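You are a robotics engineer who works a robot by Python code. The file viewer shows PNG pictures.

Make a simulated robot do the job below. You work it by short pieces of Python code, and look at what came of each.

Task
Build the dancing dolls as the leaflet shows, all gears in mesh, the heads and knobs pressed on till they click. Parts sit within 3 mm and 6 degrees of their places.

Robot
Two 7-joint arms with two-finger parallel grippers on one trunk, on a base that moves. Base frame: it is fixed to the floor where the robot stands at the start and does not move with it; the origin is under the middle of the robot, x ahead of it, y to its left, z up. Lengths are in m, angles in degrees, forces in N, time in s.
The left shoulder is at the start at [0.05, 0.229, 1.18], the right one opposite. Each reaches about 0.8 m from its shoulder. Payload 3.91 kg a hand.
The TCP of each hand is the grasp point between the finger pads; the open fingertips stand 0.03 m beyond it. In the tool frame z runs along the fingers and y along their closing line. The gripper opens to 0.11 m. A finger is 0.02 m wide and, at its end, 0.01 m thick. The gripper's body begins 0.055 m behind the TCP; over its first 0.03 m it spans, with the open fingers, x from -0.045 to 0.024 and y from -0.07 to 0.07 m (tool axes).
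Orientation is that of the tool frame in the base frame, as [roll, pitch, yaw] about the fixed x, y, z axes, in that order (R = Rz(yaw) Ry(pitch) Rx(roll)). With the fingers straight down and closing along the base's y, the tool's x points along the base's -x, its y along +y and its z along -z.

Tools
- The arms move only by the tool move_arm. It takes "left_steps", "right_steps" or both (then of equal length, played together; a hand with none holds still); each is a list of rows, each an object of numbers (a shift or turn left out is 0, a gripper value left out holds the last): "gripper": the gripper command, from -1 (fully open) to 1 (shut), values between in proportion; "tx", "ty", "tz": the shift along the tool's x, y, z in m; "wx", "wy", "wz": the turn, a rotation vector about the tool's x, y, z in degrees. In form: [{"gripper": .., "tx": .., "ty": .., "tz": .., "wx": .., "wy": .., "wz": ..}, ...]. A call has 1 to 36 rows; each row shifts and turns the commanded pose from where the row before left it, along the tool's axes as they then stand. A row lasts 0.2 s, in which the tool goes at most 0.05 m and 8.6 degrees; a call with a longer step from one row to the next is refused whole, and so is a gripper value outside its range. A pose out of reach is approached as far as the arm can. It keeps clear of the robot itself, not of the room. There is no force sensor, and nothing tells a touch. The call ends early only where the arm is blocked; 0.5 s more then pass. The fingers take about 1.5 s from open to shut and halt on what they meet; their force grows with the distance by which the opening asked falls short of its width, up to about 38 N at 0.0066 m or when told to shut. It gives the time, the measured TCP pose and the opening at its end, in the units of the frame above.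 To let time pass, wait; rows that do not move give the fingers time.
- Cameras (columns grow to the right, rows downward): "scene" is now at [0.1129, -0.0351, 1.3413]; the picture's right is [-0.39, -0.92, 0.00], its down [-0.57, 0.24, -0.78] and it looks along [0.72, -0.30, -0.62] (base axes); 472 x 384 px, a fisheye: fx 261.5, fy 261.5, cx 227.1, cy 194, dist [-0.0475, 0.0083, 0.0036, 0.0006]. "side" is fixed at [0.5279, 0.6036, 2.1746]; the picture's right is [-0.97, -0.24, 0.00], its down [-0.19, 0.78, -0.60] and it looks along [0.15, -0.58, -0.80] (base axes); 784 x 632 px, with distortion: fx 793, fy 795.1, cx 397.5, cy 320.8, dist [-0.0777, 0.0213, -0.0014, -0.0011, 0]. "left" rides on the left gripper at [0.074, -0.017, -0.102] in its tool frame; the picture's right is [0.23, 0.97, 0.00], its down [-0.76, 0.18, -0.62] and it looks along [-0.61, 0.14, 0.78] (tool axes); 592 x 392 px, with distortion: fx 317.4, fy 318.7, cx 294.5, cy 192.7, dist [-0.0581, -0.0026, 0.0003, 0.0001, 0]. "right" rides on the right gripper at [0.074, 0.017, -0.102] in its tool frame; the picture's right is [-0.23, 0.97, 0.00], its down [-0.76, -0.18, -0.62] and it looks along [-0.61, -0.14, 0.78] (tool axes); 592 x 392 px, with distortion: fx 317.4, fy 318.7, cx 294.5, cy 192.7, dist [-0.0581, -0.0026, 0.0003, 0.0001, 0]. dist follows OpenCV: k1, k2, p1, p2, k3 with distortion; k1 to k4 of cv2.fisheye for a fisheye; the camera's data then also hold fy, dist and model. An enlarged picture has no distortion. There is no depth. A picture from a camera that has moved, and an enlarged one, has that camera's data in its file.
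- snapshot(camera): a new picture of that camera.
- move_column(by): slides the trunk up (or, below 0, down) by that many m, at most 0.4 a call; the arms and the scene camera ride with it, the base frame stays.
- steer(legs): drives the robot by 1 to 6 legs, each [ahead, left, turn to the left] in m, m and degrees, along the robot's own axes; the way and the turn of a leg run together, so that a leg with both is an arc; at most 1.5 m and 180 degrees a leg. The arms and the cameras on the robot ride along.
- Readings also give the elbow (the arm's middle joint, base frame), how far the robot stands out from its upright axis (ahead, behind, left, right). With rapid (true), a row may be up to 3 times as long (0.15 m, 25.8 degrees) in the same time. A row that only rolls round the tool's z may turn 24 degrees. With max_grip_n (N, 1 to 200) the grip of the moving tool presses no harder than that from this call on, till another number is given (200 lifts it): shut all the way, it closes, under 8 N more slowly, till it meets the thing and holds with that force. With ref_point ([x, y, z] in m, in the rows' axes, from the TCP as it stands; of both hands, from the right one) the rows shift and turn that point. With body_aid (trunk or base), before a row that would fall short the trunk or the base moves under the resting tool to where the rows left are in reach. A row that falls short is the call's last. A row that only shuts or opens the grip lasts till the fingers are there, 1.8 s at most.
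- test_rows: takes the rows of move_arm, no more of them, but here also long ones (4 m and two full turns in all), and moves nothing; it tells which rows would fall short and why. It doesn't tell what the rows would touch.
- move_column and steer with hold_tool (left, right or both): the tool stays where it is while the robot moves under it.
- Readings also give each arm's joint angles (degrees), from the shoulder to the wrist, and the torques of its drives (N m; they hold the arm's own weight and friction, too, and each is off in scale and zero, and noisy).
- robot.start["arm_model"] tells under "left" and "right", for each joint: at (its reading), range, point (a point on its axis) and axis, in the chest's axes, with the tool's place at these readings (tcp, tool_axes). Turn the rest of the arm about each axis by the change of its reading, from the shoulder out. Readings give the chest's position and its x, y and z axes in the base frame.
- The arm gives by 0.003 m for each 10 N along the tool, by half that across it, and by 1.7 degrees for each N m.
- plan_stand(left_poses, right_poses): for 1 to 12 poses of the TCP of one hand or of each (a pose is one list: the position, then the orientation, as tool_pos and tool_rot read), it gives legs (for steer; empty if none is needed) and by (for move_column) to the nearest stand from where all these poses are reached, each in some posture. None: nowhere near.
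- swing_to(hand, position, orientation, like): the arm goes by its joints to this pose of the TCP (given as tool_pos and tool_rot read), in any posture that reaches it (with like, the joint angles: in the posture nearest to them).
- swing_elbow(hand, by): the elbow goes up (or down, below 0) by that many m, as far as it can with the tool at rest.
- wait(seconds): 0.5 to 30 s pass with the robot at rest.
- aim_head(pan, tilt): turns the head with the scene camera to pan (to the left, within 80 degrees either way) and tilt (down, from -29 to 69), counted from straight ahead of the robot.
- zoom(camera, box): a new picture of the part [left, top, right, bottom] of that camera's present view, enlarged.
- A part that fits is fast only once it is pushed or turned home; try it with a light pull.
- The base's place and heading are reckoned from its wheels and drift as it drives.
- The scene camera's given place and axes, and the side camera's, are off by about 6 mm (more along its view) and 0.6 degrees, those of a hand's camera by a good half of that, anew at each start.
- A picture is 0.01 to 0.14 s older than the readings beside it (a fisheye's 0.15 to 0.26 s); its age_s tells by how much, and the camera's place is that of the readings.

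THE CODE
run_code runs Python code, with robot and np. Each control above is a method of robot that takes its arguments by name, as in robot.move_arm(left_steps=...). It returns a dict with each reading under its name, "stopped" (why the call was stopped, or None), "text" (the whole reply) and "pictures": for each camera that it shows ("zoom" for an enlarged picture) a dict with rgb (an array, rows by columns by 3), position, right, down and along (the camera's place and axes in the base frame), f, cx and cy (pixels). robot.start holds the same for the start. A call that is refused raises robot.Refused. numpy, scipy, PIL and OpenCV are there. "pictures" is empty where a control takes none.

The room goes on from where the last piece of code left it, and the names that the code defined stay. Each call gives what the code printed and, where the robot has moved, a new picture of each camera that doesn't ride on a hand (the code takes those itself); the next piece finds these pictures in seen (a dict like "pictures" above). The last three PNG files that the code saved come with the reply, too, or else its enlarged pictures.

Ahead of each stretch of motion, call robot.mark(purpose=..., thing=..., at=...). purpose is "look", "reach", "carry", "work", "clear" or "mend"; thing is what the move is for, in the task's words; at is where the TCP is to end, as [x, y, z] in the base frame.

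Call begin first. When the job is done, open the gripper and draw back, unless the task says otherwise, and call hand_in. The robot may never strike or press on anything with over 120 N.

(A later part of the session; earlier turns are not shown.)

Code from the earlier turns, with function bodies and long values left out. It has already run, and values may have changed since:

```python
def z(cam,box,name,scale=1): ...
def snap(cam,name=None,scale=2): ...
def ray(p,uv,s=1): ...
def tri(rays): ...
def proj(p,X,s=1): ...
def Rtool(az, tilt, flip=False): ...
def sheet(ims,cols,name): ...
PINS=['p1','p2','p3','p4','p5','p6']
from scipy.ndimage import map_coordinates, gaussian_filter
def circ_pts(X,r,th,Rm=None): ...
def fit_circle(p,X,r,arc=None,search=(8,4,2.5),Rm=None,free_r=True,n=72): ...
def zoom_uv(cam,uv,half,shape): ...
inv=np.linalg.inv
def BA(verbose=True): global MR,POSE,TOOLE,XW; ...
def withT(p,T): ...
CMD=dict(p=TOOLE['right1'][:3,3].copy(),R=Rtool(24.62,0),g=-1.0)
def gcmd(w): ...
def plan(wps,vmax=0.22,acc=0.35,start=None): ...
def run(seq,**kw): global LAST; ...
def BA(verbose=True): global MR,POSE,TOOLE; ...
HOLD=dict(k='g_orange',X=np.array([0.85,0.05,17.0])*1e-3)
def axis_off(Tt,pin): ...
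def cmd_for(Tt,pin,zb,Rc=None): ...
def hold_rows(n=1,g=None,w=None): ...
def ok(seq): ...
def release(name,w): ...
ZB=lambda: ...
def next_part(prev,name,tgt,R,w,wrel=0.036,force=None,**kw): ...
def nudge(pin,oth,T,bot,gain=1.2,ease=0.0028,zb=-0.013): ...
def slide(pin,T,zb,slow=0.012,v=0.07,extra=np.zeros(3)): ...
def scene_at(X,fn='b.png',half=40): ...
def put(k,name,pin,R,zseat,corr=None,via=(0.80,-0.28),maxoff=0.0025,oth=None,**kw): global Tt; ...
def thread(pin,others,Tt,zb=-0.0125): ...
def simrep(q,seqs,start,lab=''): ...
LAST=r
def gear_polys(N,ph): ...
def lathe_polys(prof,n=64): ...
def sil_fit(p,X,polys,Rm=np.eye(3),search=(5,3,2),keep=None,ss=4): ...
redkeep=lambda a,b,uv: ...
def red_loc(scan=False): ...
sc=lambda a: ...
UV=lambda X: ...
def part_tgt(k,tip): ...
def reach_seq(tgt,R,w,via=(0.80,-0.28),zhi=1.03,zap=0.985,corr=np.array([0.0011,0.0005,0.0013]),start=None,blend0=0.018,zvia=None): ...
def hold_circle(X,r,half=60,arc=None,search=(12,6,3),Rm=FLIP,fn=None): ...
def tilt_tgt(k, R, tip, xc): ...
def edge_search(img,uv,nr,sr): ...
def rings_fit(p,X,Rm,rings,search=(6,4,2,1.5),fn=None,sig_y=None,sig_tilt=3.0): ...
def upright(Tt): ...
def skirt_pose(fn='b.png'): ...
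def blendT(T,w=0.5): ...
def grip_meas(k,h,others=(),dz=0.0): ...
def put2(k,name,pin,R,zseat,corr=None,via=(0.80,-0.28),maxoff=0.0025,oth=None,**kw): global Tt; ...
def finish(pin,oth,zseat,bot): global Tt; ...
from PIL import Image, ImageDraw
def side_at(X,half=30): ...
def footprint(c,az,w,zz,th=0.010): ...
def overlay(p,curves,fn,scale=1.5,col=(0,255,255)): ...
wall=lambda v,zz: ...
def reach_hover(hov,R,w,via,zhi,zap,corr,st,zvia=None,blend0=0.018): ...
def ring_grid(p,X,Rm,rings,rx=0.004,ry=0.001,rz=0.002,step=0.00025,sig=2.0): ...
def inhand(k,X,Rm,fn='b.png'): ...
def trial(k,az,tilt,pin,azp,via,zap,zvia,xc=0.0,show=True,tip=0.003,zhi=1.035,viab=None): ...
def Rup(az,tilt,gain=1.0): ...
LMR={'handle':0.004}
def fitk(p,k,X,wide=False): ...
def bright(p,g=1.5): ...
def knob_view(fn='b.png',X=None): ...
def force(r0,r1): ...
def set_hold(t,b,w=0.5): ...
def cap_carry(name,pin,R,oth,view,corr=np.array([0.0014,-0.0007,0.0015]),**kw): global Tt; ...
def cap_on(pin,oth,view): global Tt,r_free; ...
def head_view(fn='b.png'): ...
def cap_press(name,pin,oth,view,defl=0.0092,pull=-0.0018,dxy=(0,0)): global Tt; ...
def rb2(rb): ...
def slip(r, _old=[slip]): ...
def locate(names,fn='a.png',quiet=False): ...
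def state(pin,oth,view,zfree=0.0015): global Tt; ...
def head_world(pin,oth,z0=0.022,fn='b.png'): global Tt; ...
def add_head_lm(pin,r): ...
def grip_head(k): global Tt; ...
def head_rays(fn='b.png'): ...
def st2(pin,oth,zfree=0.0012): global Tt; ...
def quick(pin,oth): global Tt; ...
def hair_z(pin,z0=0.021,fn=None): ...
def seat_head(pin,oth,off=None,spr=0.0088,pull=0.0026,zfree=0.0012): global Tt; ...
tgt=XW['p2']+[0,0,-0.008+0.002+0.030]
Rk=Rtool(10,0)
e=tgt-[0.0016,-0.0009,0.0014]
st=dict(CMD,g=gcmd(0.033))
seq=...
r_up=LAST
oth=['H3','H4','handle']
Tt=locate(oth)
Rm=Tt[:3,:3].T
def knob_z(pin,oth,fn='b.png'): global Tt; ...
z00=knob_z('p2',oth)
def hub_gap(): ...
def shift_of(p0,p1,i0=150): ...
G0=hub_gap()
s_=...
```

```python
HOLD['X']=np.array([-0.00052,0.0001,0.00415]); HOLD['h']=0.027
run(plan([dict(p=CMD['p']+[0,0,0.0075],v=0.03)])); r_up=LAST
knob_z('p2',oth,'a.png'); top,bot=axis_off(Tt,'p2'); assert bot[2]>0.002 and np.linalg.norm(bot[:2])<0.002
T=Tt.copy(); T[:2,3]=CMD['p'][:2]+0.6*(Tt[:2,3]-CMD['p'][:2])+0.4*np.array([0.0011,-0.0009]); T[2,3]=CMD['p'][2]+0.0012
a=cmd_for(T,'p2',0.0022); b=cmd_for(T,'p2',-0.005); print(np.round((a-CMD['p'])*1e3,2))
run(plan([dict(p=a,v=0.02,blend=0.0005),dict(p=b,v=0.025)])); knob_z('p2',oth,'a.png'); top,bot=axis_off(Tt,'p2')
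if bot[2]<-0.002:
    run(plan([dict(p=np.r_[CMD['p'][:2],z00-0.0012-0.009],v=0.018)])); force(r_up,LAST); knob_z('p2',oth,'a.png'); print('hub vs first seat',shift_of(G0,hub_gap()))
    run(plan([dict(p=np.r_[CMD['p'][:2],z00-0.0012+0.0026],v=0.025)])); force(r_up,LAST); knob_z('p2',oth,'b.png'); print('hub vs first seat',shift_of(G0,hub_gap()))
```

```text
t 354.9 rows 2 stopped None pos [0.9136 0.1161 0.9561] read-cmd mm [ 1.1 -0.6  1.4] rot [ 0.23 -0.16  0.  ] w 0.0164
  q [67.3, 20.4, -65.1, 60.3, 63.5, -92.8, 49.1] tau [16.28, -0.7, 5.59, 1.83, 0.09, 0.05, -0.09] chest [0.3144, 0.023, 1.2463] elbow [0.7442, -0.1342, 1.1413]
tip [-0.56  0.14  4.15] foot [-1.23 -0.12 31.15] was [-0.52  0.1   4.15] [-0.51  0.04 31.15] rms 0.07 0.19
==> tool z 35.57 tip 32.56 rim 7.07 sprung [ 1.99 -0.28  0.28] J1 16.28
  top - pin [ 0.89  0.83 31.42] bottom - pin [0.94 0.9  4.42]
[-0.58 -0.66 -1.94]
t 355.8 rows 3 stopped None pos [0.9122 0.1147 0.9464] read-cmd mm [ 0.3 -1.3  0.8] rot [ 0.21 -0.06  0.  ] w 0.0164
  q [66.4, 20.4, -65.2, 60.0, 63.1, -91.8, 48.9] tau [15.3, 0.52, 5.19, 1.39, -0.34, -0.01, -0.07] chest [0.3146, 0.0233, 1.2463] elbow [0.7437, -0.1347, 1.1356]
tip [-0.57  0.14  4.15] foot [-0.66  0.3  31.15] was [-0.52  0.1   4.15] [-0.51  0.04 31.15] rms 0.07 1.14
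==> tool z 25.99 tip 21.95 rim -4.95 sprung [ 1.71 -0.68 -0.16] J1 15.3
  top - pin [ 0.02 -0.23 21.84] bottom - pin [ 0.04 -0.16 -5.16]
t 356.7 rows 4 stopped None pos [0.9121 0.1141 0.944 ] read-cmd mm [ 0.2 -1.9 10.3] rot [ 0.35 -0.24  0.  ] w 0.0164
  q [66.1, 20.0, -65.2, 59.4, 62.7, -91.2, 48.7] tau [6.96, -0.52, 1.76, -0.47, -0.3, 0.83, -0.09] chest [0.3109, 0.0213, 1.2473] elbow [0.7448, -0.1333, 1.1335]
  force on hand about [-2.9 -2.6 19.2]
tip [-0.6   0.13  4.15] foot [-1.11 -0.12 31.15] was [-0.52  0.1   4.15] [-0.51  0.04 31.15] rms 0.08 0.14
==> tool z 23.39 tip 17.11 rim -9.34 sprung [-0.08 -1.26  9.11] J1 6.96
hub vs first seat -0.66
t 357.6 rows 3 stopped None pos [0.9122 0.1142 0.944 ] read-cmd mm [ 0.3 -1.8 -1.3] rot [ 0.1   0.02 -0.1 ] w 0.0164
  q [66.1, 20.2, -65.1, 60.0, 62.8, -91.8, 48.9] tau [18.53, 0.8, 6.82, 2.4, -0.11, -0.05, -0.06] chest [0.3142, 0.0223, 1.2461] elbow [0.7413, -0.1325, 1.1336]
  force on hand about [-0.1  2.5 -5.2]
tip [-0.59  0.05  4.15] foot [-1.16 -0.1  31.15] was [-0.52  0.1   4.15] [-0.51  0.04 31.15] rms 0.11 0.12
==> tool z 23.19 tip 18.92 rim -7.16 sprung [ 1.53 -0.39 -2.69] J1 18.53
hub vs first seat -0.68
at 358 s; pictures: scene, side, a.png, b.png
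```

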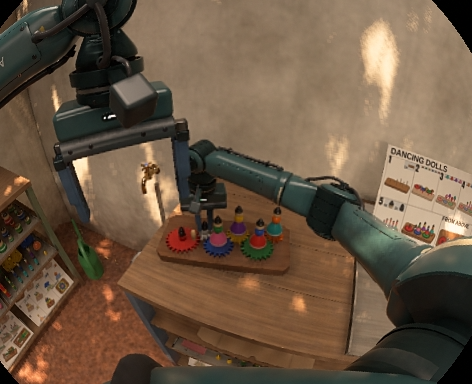

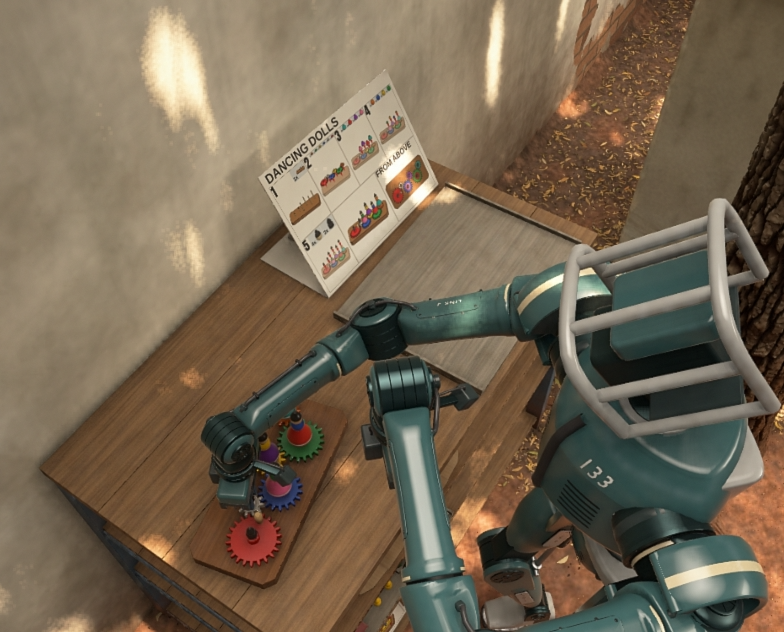

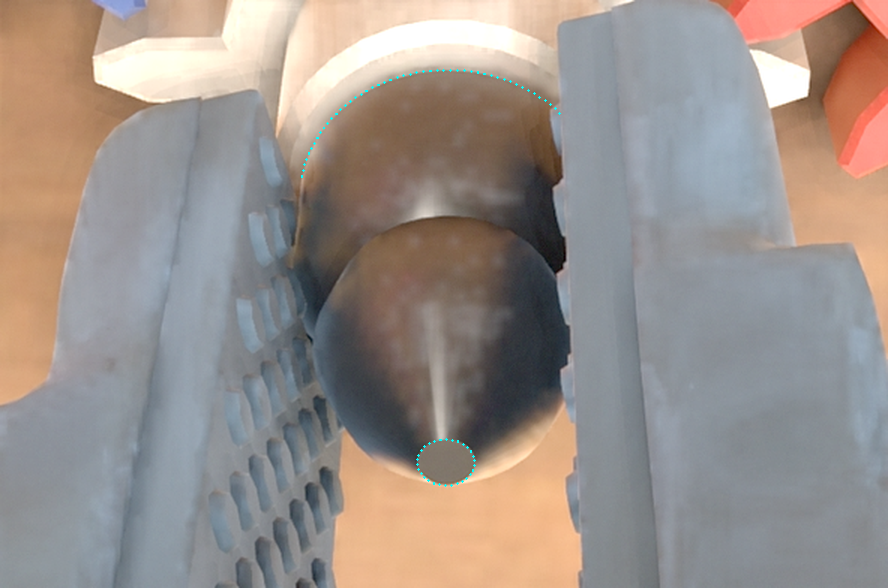

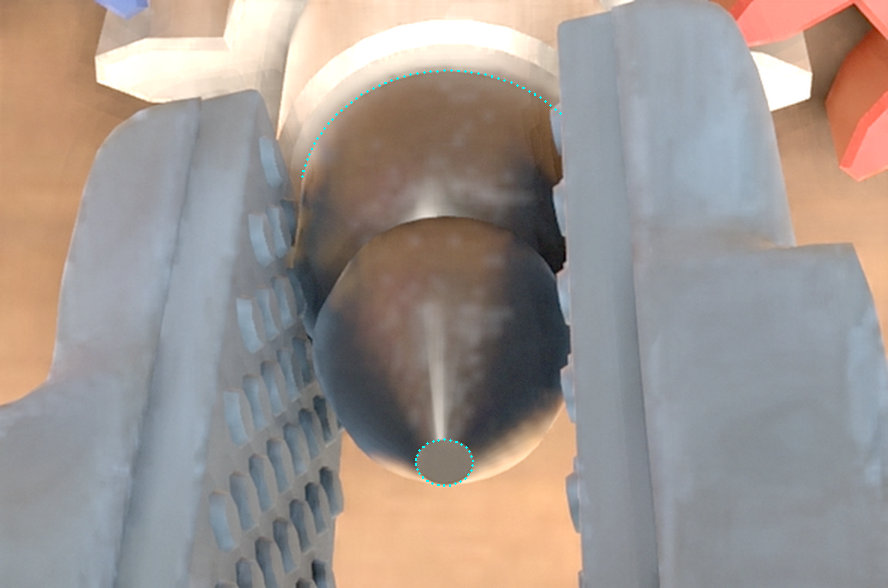

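```python
st=dict(CMD,g=gcmd(0.033)); end=np.array([0.77,-0.20,1.08])
seq=plan([dict(p=[*CMD['p'][:2],1.07],blend=0.025,v=0.15,R=CMD['R'],w=0.033),dict(p=end,R=Rtool(0,0),w=0.11)],start=st); assert ok(seq)
print([np.round(s['p'],3).tolist() for s in seq[:9]])
robot.mark(purpose='clear',thing='knob',at=[float(a) for a in end])
run(hold_rows(1,w=0.033)); run(seq+[seq[-1]])
z('scene',[150,188,300,288],'a.png',2.6); z('side',[185,375,355,595],'b.png',1.8); snap('right','c.png')
```

```text
[[0.912, 0.116, 0.952], [0.912, 0.116, 0.973], [0.912, 0.116, 1.003], [0.912, 0.116, 1.033], [0.911, 0.114, 1.058], [0.904, 0.098, 1.07], [0.891, 0.069, 1.072], [0.873, 0.029, 1.073], [0.855, -0.011, 1.074]]
t 358.4 rows 1 stopped None pos [0.9136 0.1137 0.9481] read-cmd mm [ 1.7 -2.3  2.8] rot [ 0.1   0.02 -0.2 ] w 0.0333
  q [66.3, 20.2, -65.0, 59.9, 62.9, -92.1, 48.9] tau [15.38, -0.42, 5.1, 2.32, 0.0, 0.15, -0.04] chest [0.3136, 0.0214, 1.2468] elbow [0.7409, -0.1334, 1.136]
t 362.0 rows 17 stopped None pos [ 0.7714 -0.1994  1.0792] read-cmd mm [ 1.4  0.6 -0.8] rot [ 0.2 -0.1  0.3] w 0.109
  q [61.4, 91.8, -57.1, 124.6, 93.2, -92.9, 57.4] tau [4.12, 4.28, 6.16, -1.22, 0.05, 0.04, -0.09] chest [0.3134, 0.0213, 1.2467] elbow [0.5957, -0.4427, 1.2533]
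2.89 times; it has an f, cx and cy of its own
2.84 times; it has an f, cx and cy of its own
at 362 s; pictures: scene, side, a.png, b.png, c.png
```

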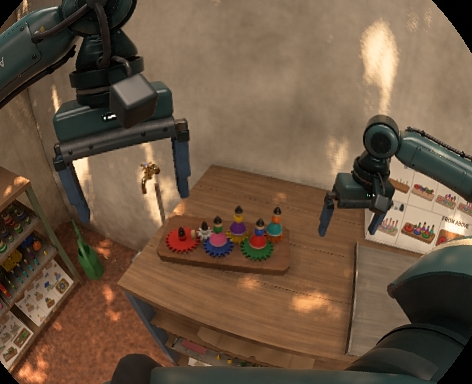

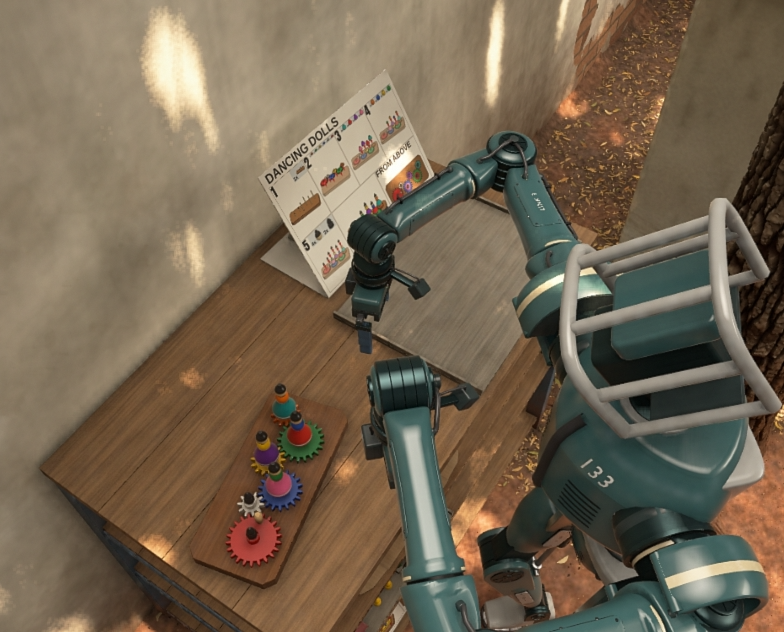

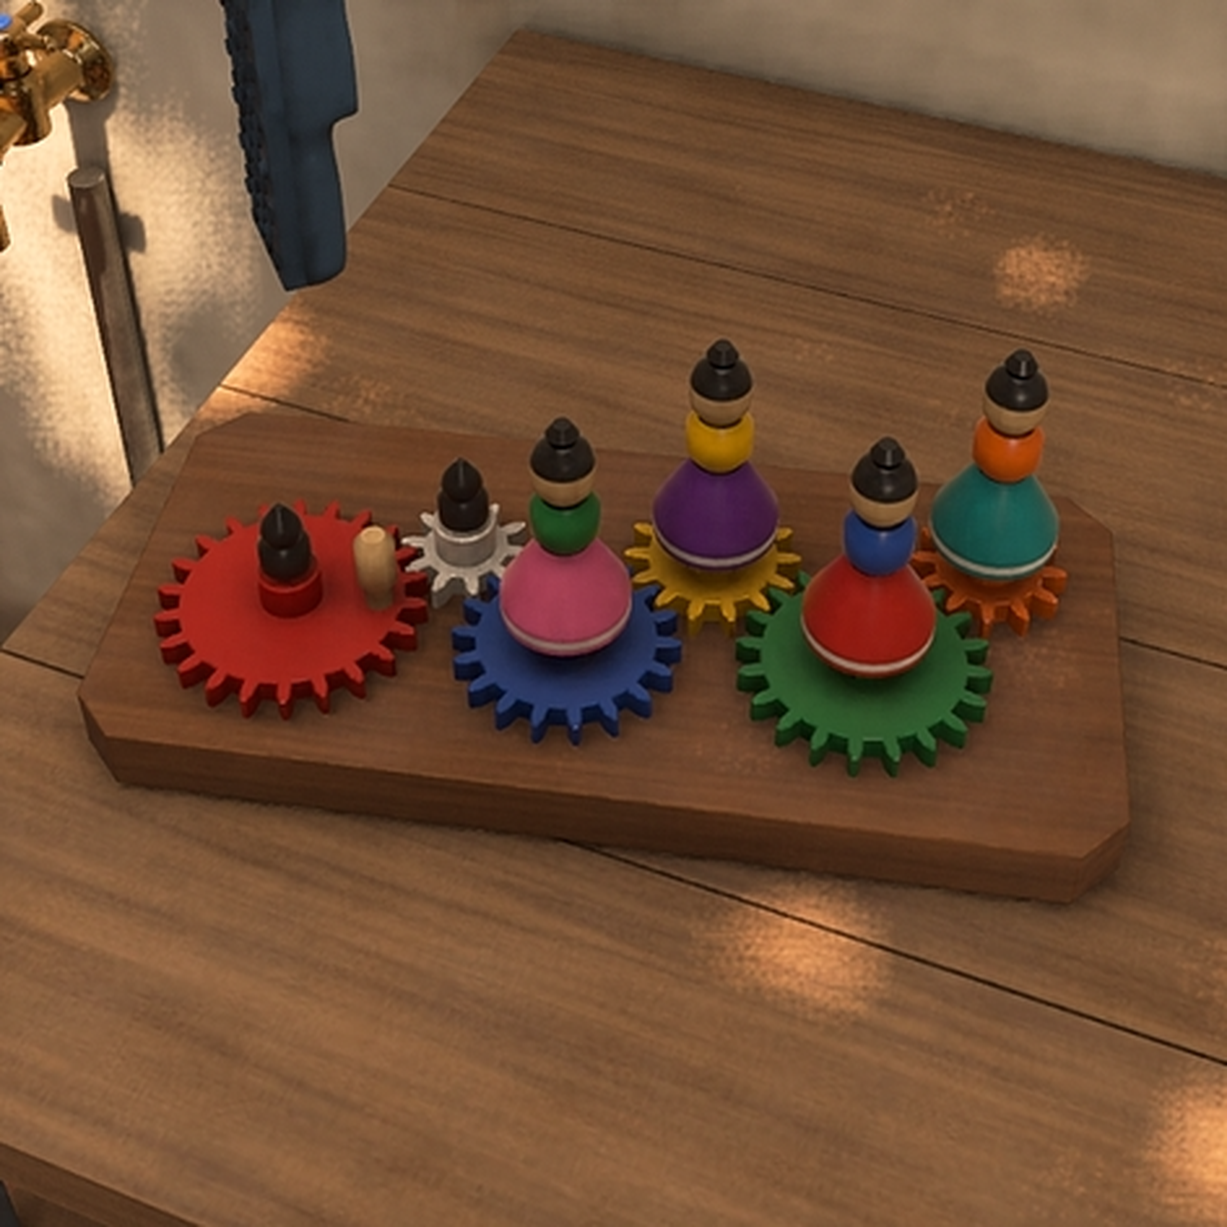

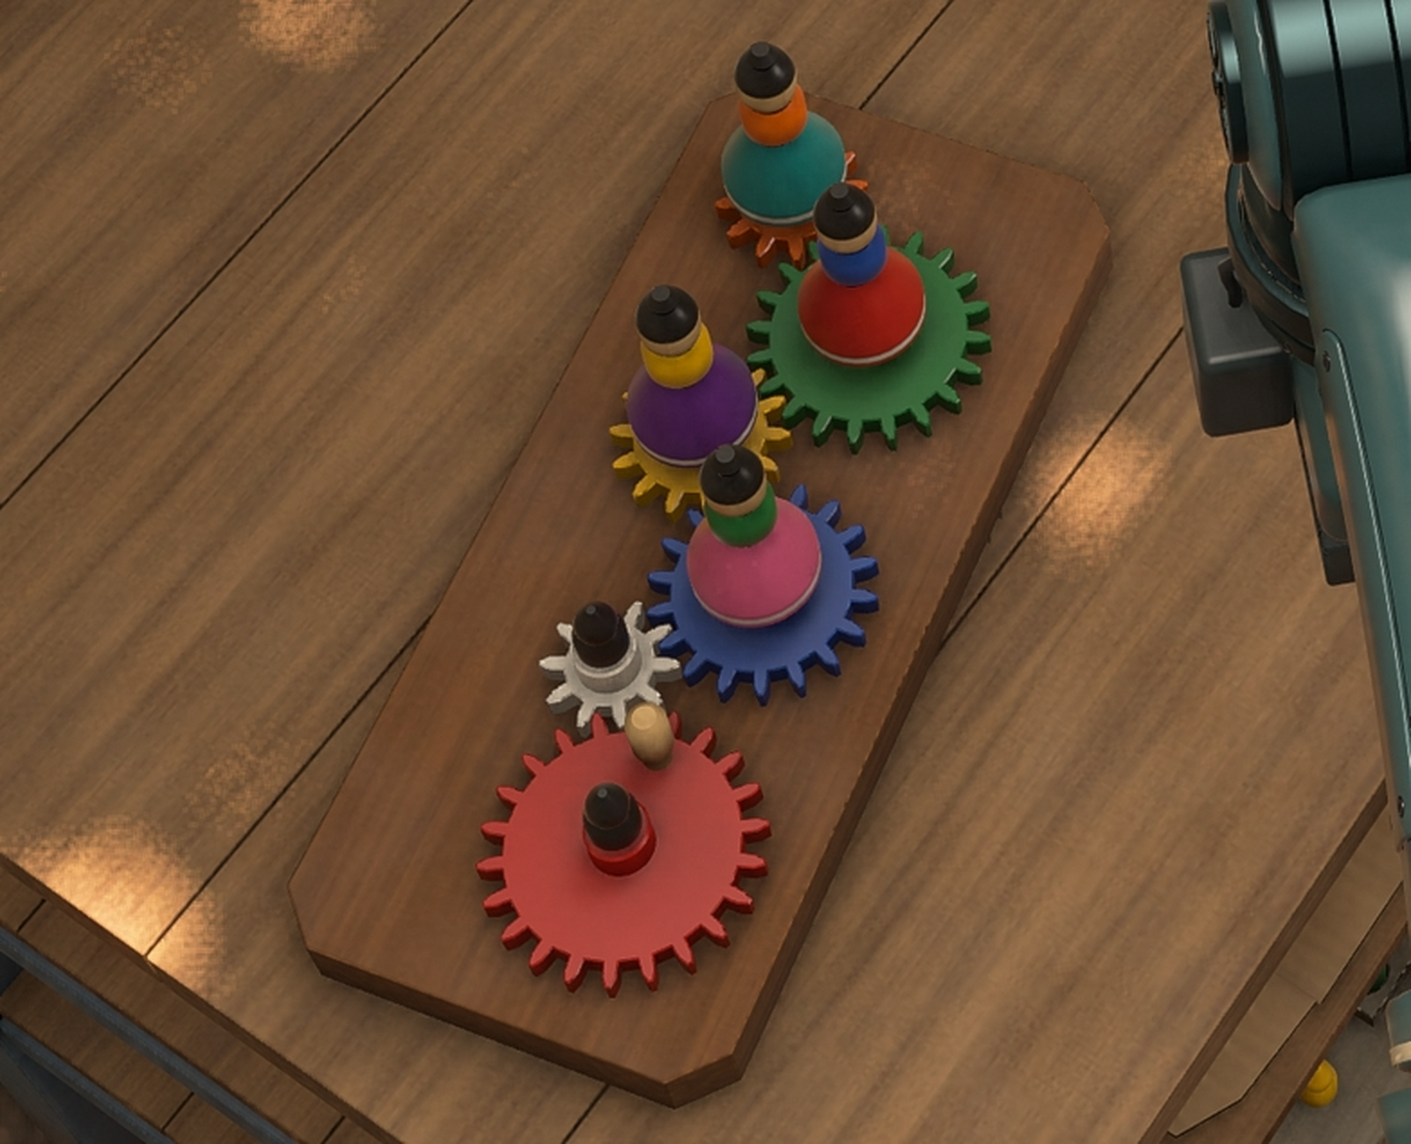

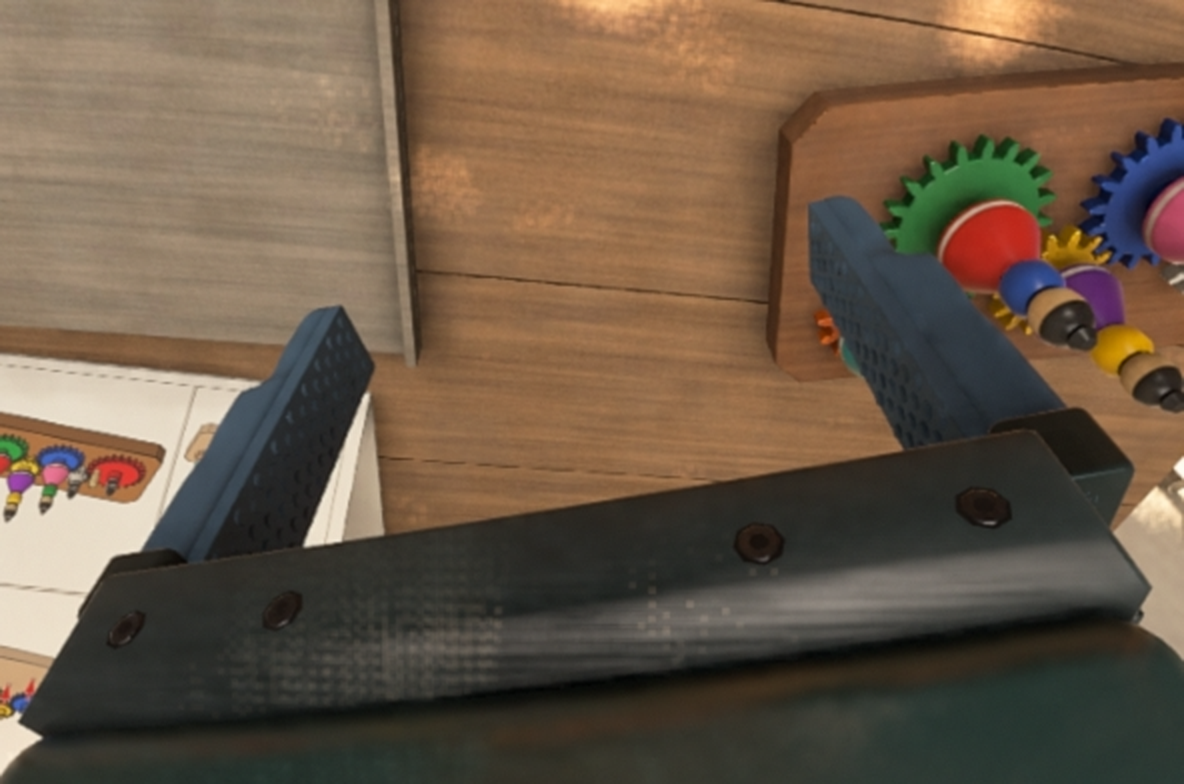

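```python
ims=[]
for k in PINS:
    r_,h_=(0.0015,0.019) if k in('p1','p2') else (0.003,0.021); X=XW[k]+[0,0,h_]
    p=bright(side_at(X-[0,0,0.012],22),1.6); F=fit_circle(p,X,r_,search=(4,2.5,1.5),free_r=False)
    Xq,res=tri([(XW[k],np.array([0,0,1.])),ray(p,F['uv'])]); print(k,'top over its seated height mm',round((Xq[2]-X[2])*1e3,2),'sideways',round(res[0]*2e3,2),'rms',round(F['rms'],2))
    im=Image.fromarray(p['rgb']); d=ImageDraw.Draw(im)
    for u in F['curve'][::4]: d.point(tuple(u),fill='cyan')
    c=proj(p,X-[0,0,0.014])[0]; ims.append(im.crop((int(c[0]-150),int(c[1]-170),int(c[0]+150),int(c[1]+190))))
sheet(ims,3,'a.png')
ims=[]
for a,b,f_ in (('p1','p2',0.7),('p2','p3',0.33),('p3','p4',0.58),('p4','p5',0.4),('p5','p6',0.62)):
    X=np.r_[(XW[a]*(1-f_)+XW[b]*f_)[:2],0.9747-0.0875+0.008]
    for cam in ('side','scene'):
        if cam=='side': p=side_at(X,20)
        else: p=withT(scene_at(X,'b.png',14),POSE['scene1'])
        c=proj(p,X)[0]; hw=int(0.024*p['f']/np.linalg.norm(X-p['position'])); ims.append(Image.fromarray(p['rgb']).crop((int(c[0]-hw),int(c[1]-hw),int(c[0]+hw),int(c[1]+hw))).resize((280,280),Image.LANCZOS))
sheet(ims[0::2]+ims[1::2],5,'b.png')
```

```text
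p1 top over its seated height mm 0.18 sideways 0.56 rms 0.12
p2 top over its seated height mm -1.14 sideways 0.62 rms 0.1
p3 top over its seated height mm -0.9 sideways 0.47 rms 0.14
p4 top over its seated height mm -0.85 sideways 0.84 rms 0.2
p5 top over its seated height mm -0.88 sideways 0.7 rms 0.14
p6 top over its seated height mm -0.95 sideways 0.56 rms 0.89
at 362 s; pictures: a.png, b.png
```

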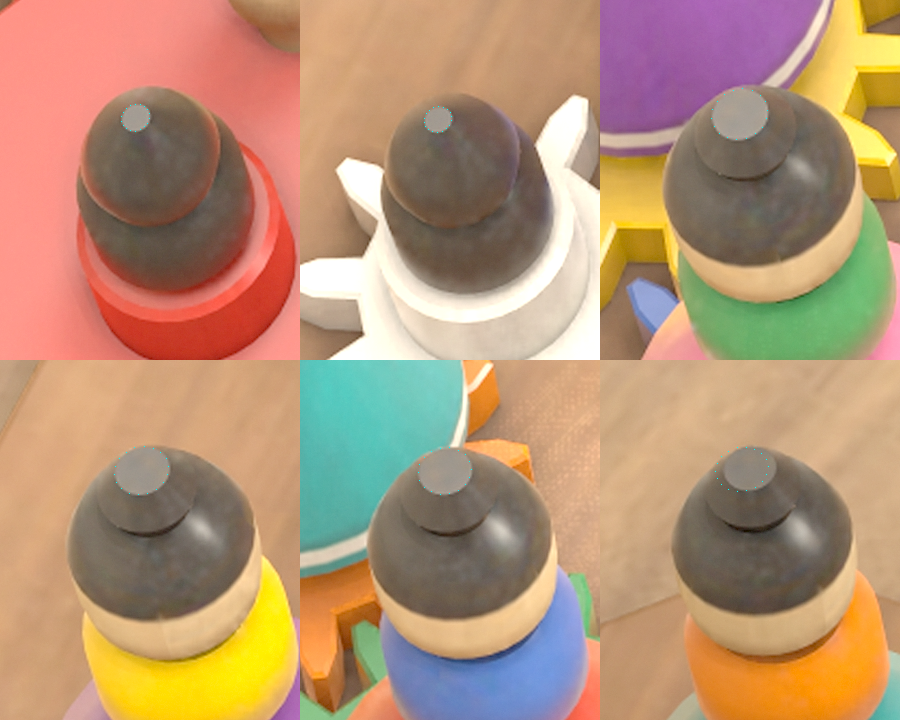

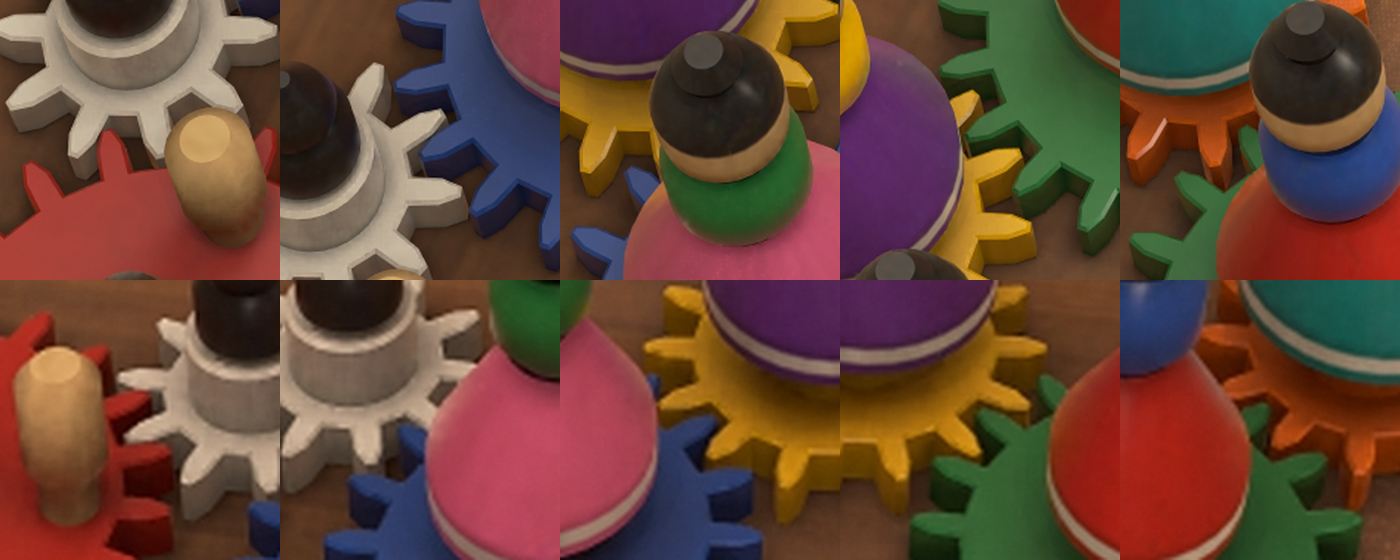

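```python
tops={k:(XW[k]+[0,0,0.019 if k in('p1','p2') else 0.021],0.0015 if k in('p1','p2') else 0.003) for k in PINS}; tops['handle']=(XW['handle'],0.004)
ims=[]; SZ={}
for k,(X,r_) in tops.items():
    p=bright(withT(scene_at(X-[0,0,0.012],'b.png',14),POSE['scene1']),1.7); SZ[k]=p
    c=proj(p,X-[0,0,0.02])[0]; ims.append(Image.fromarray(p['rgb']).crop((int(c[0]-55),int(c[1]-80),int(c[0]+55),int(c[1]+80))).resize((440,640),Image.BICUBIC))
sheet(ims[:2],2,'a.png'); sheet([i.resize((275,400)) for i in ims[2:]],5,'b.png'); print(p['f'],p['rgb'].shape,{k:np.round(proj(SZ[k],tops[k][0])[0],1).tolist() for k in tops})
```

```text
1760.8 (472, 472, 3) {'p1': [236.2, 213.9], 'p2': [238.8, 214.3], 'p3': [241.1, 216.2], 'p4': [242.1, 213.5], 'p5': [239.8, 211.9], 'p6': [242.1, 212.6], 'handle': [236.6, 218.0]}
at 362 s; pictures: a.png, b.png
```

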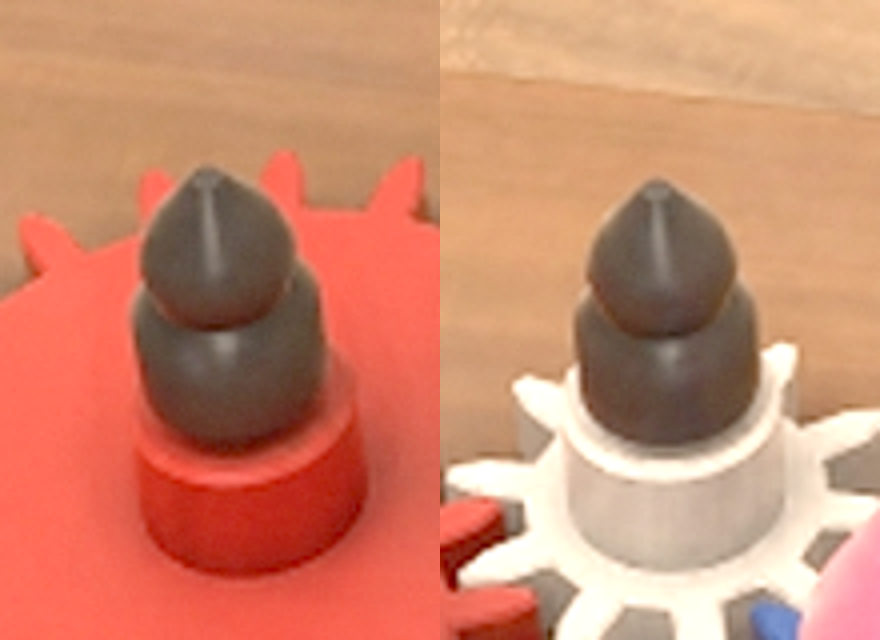

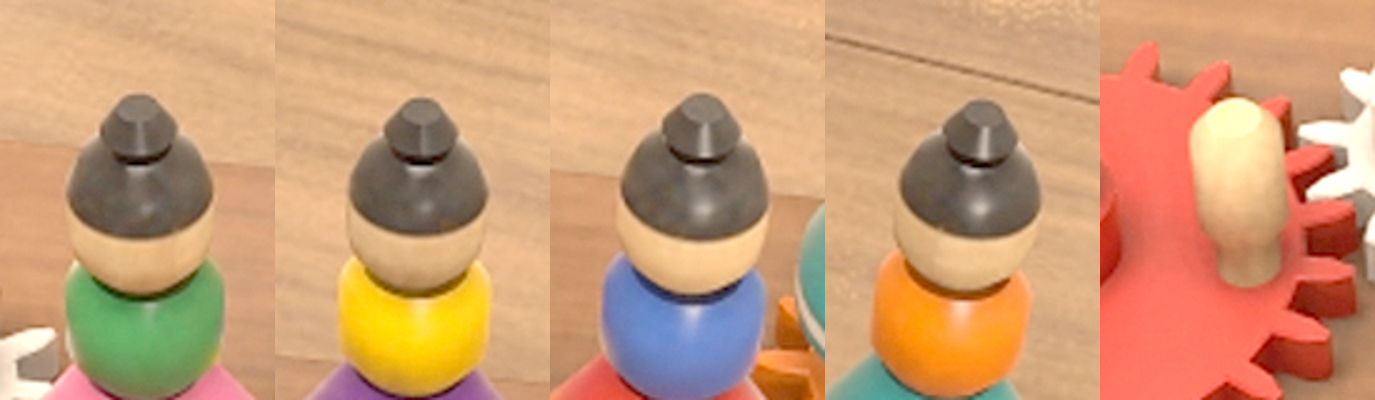

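```python
KP=[(0.009,-0.026),(0.009,-0.018),(0.0055,-0.0145),(0.0074,-0.010),(0.0062,-0.006),(0.0015,0)]
HP=[(0.0100,-0.0251),(0.0108,-0.019),(0.0106,-0.0152),(0.0085,-0.010),(0.005,-0.0075),(0.0054,-0.0045),(0.003,0)]
dark=lambda ins,outs,uv:(ins.max(1)<125)&(outs.max(1)>150)
out={}
for k in PINS:
    X,r_=tops[k]; polys=lathe_polys(KP if k in('p1','p2') else HP); rs=[]
    for p in (SZ[k],bright(side_at(X-[0,0,0.012],22),1.6)):
        F=sil_fit(p,X,polys,search=(6,4,2,2),keep=dark); rs.append(ray(p,F['uv']))
    Xq,res=tri(rs); out[k]=Xq-X; print(k,'top - expected mm',np.round((Xq-X)*1e3,2),'miss',round(res[0]*2e3,2))
```

```text
p1 top - expected mm [-0.33 -0.44 -0.34] miss 0.23
p2 top - expected mm [-0.43 -0.45 -1.65] miss 0.3
numpy/_core/fromnumeric.py:3860: RuntimeWarning: Mean of empty slice.
  return _methods._mean(a, axis=axis, dtype=dtype,
numpy/_core/_methods.py:144: RuntimeWarning: invalid value encountered in scalar divide
  ret = ret.dtype.type(ret / rcount)
p3 top - expected mm [ 0.05 -0.07  0.25] miss 0.39
p4 top - expected mm [ 0.16 -0.81 -0.34] miss 0.82
p5 top - expected mm [ 0.03 -0.07  0.04] miss 0.18
p6 top - expected mm [ 1.13 -3.47  0.84] miss 7.31
at 362 s; pictures: 1601_zoom.png, 1603_zoom.png, 1605_zoom.png
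```

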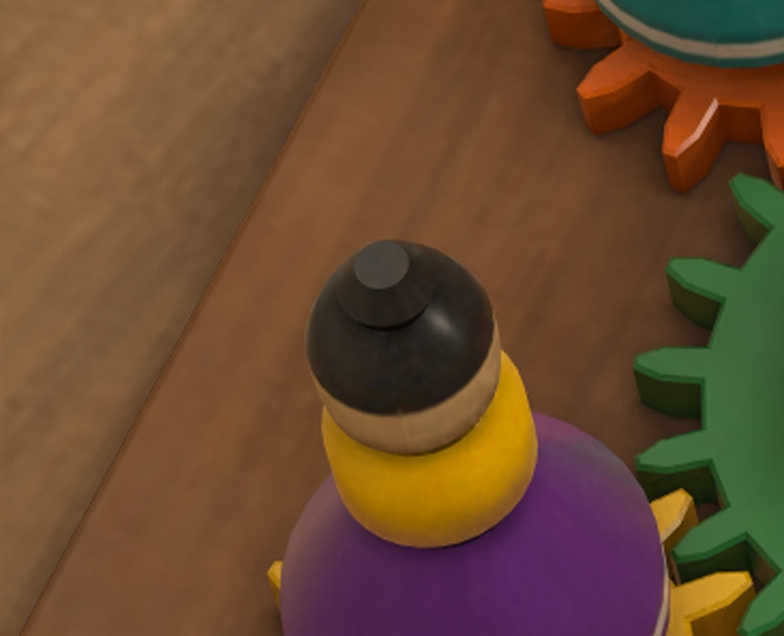

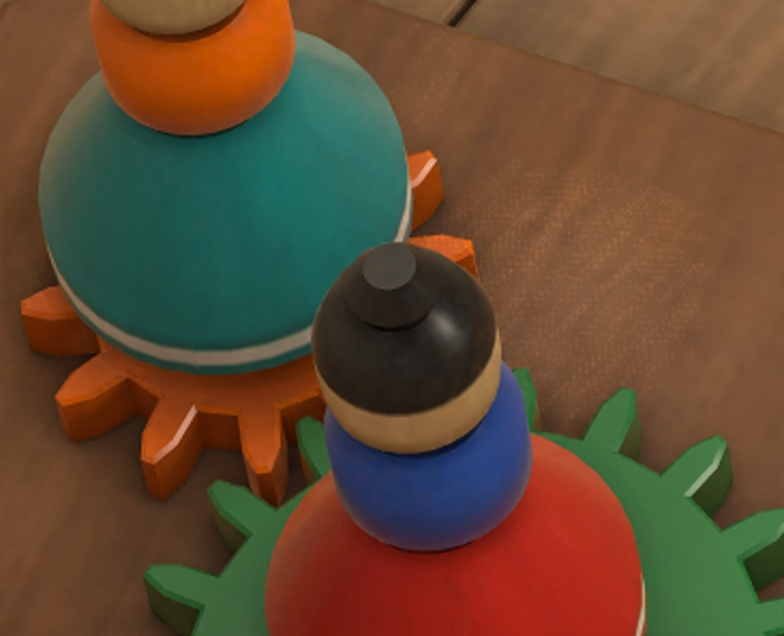

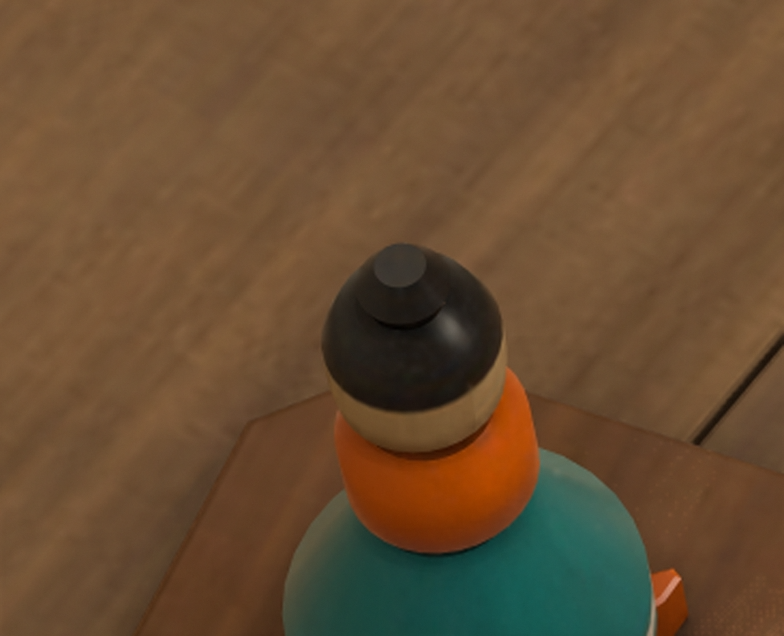

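```python
fl=snap('left','c.png'); ims=[]
for cam in ('left','scene','side'):
    for k in ('p1','p2'):
        X=XW[k]+[0,0,0.019]; H=XW[k]+[0,0,-0.0095]
        if cam=='left':
            uv=proj(fl,XW[k])[0]; print(k,uv)
            if not(10<uv[0]<580 and 10<uv[1]<380): continue
            p=zoom_uv('left',uv,40,fl['rgb'].shape)
        elif cam=='scene': p=SZ[k]
        else: p=side_at(XW[k],22)
        if cam!='scene': p=bright(p,1.4)
        c=proj(p,XW[k]+[0,0,0.0])[0]; hw=int(0.028*p['f']/np.linalg.norm(X-p['position'])); s=400/(2*hw)
        im=Image.fromarray(p['rgb']).crop((int(c[0])-hw,int(c[1])-hw,int(c[0])+hw,int(c[1])+hw)).resize((400,400),Image.BICUBIC); d=ImageDraw.Draw(im)
        for r_,zz in ((0.0015,0.019),(0.009,-0.007),(0.011,-0.0105),(0.011,-0.0235)):
            for u in proj(p,circ_pts(XW[k]+[0,0,zz],r_,np.linspace(0,2*np.pi,36))): d.point(((u[0]-int(c[0])+hw+0.5)*s-0.5,(u[1]-int(c[1])+hw+0.5)*s-0.5),fill='cyan')
        d.text((4,4),cam+k); ims.append(im)
sheet(ims[0::2]+ims[1::2],len(ims)//2,'a.png')
```

```text
p1 [211.0324 162.2927]
p2 [171.4085 154.2791]
at 362 s; pictures: c.png, a.png
```

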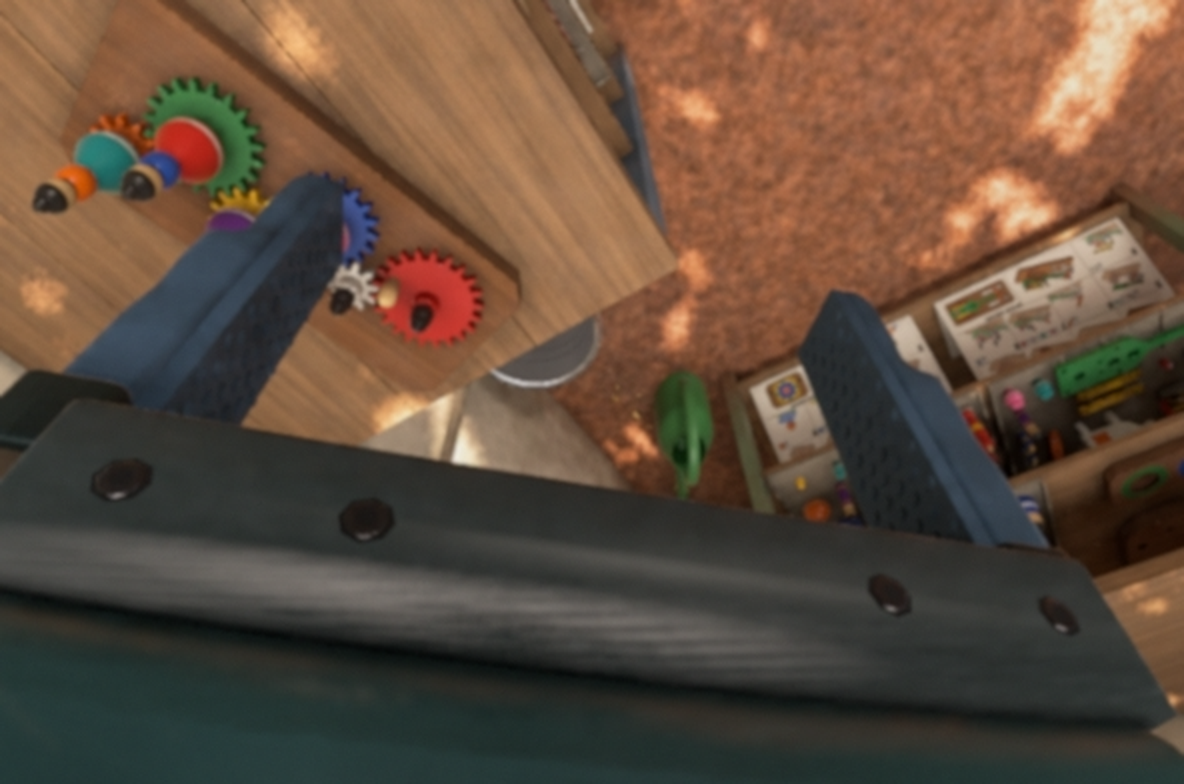

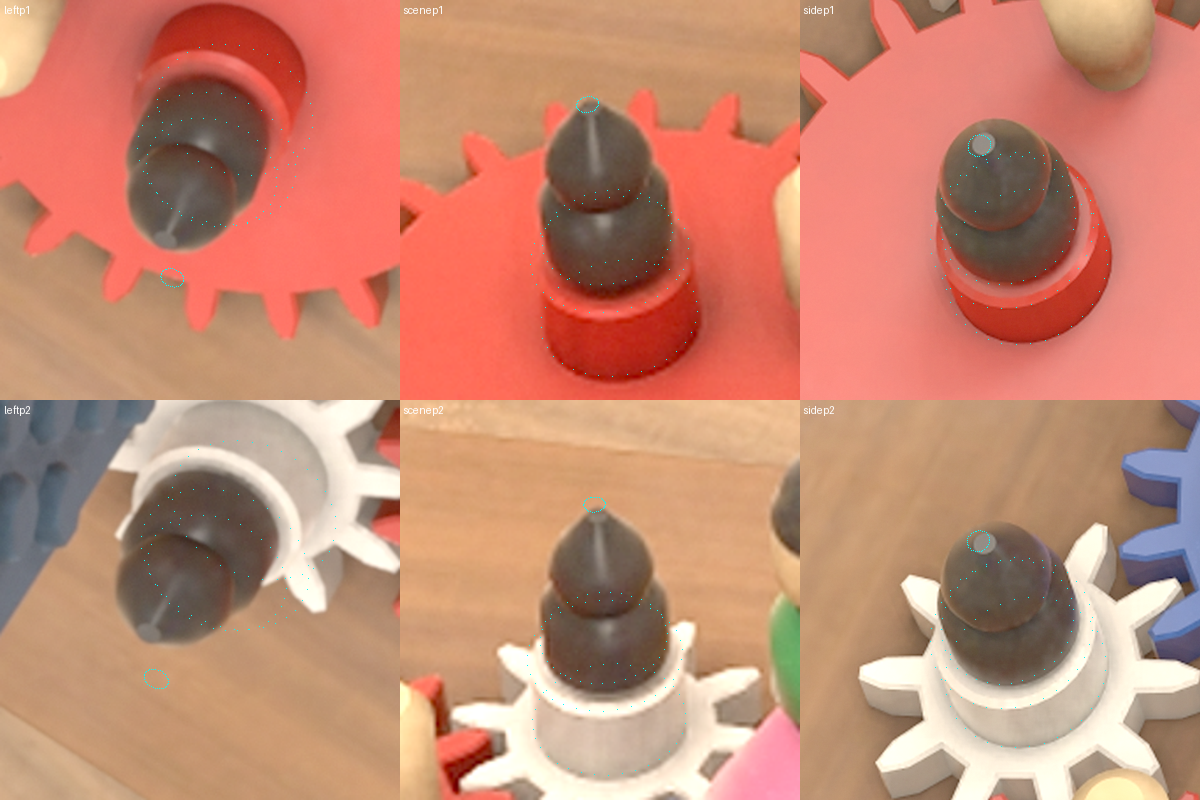

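```python
XW['K2']=XW['p2']+[0,0,0.0189]; LMR['K2']=0.0015
tgt=XW['p1']+[0,0,-0.008+0.003+0.030]; Rk=Rtool(48,0); e=tgt-[0.0012,-0.0006,0.0014]
seq=plan([dict(p=[*e[:2],1.06],R=Rk,w=0.033,blend=0.025),dict(p=e+[0,0,0.03],v=0.12),dict(p=e,v=0.06)]); assert ok(seq)
print(min(s['p'][2] for s in seq if s['p'][1]<0.15))
robot.mark(purpose='mend',thing='knob',at=[float(a) for a in tgt])
run(seq+[dict(seq[-1],g=1.0)]); r_up=LAST
oth=['K2','handle']; Tt=locate(oth); snap('right','c.png')
Rm=Tt[:3,:3].T; HOLD.clear(); HOLD.update(k='k2',X=(inv(Tt)@np.r_[XW['p1']+[0,0,0.020],1])[:3],h=0.0261,ax=-Rm[:,2],Rm=Rm.copy())
z00=knob_z('p1',oth); G1=hub_gap()
```

```text
1.0616798601055528
t 366.5 rows 19 stopped None pos [0.8878 0.1741 0.9463] read-cmd mm [ 0.7 -0.8  2. ] rot [-0.07 -0.07 -0.1 ] w 0.0169
  q [71.7, 12.5, -75.1, 54.2, 69.3, -87.9, 16.4] tau [16.82, -0.49, 5.33, 1.63, -0.08, 0.1, -0.05] chest [0.3142, 0.0221, 1.2449] elbow [0.7409, -0.0887, 1.1522]
locate ['K2'] shift [-0.96  0.12 -0.35  0.    0.   -0.01] res [0.1 0.2] 
  tool-cmd [ 0.99 -0.29  1.87] rot-cmd [-0.01 -0.06 -0.07]
tip [-0.29 -0.09  5.47] foot [-0.2  -0.09 31.57] was [ 0.09 -0.35  5.47] [ 0.11 -0.33 31.57] rms 0.18 0.12
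==> tool z 25.47 tip 20.4 rim -5.71 sprung [ 0.99 -0.3   0.67] J1 16.82
at 367 s; pictures: scene, side, a.png, c.png, b.png
```

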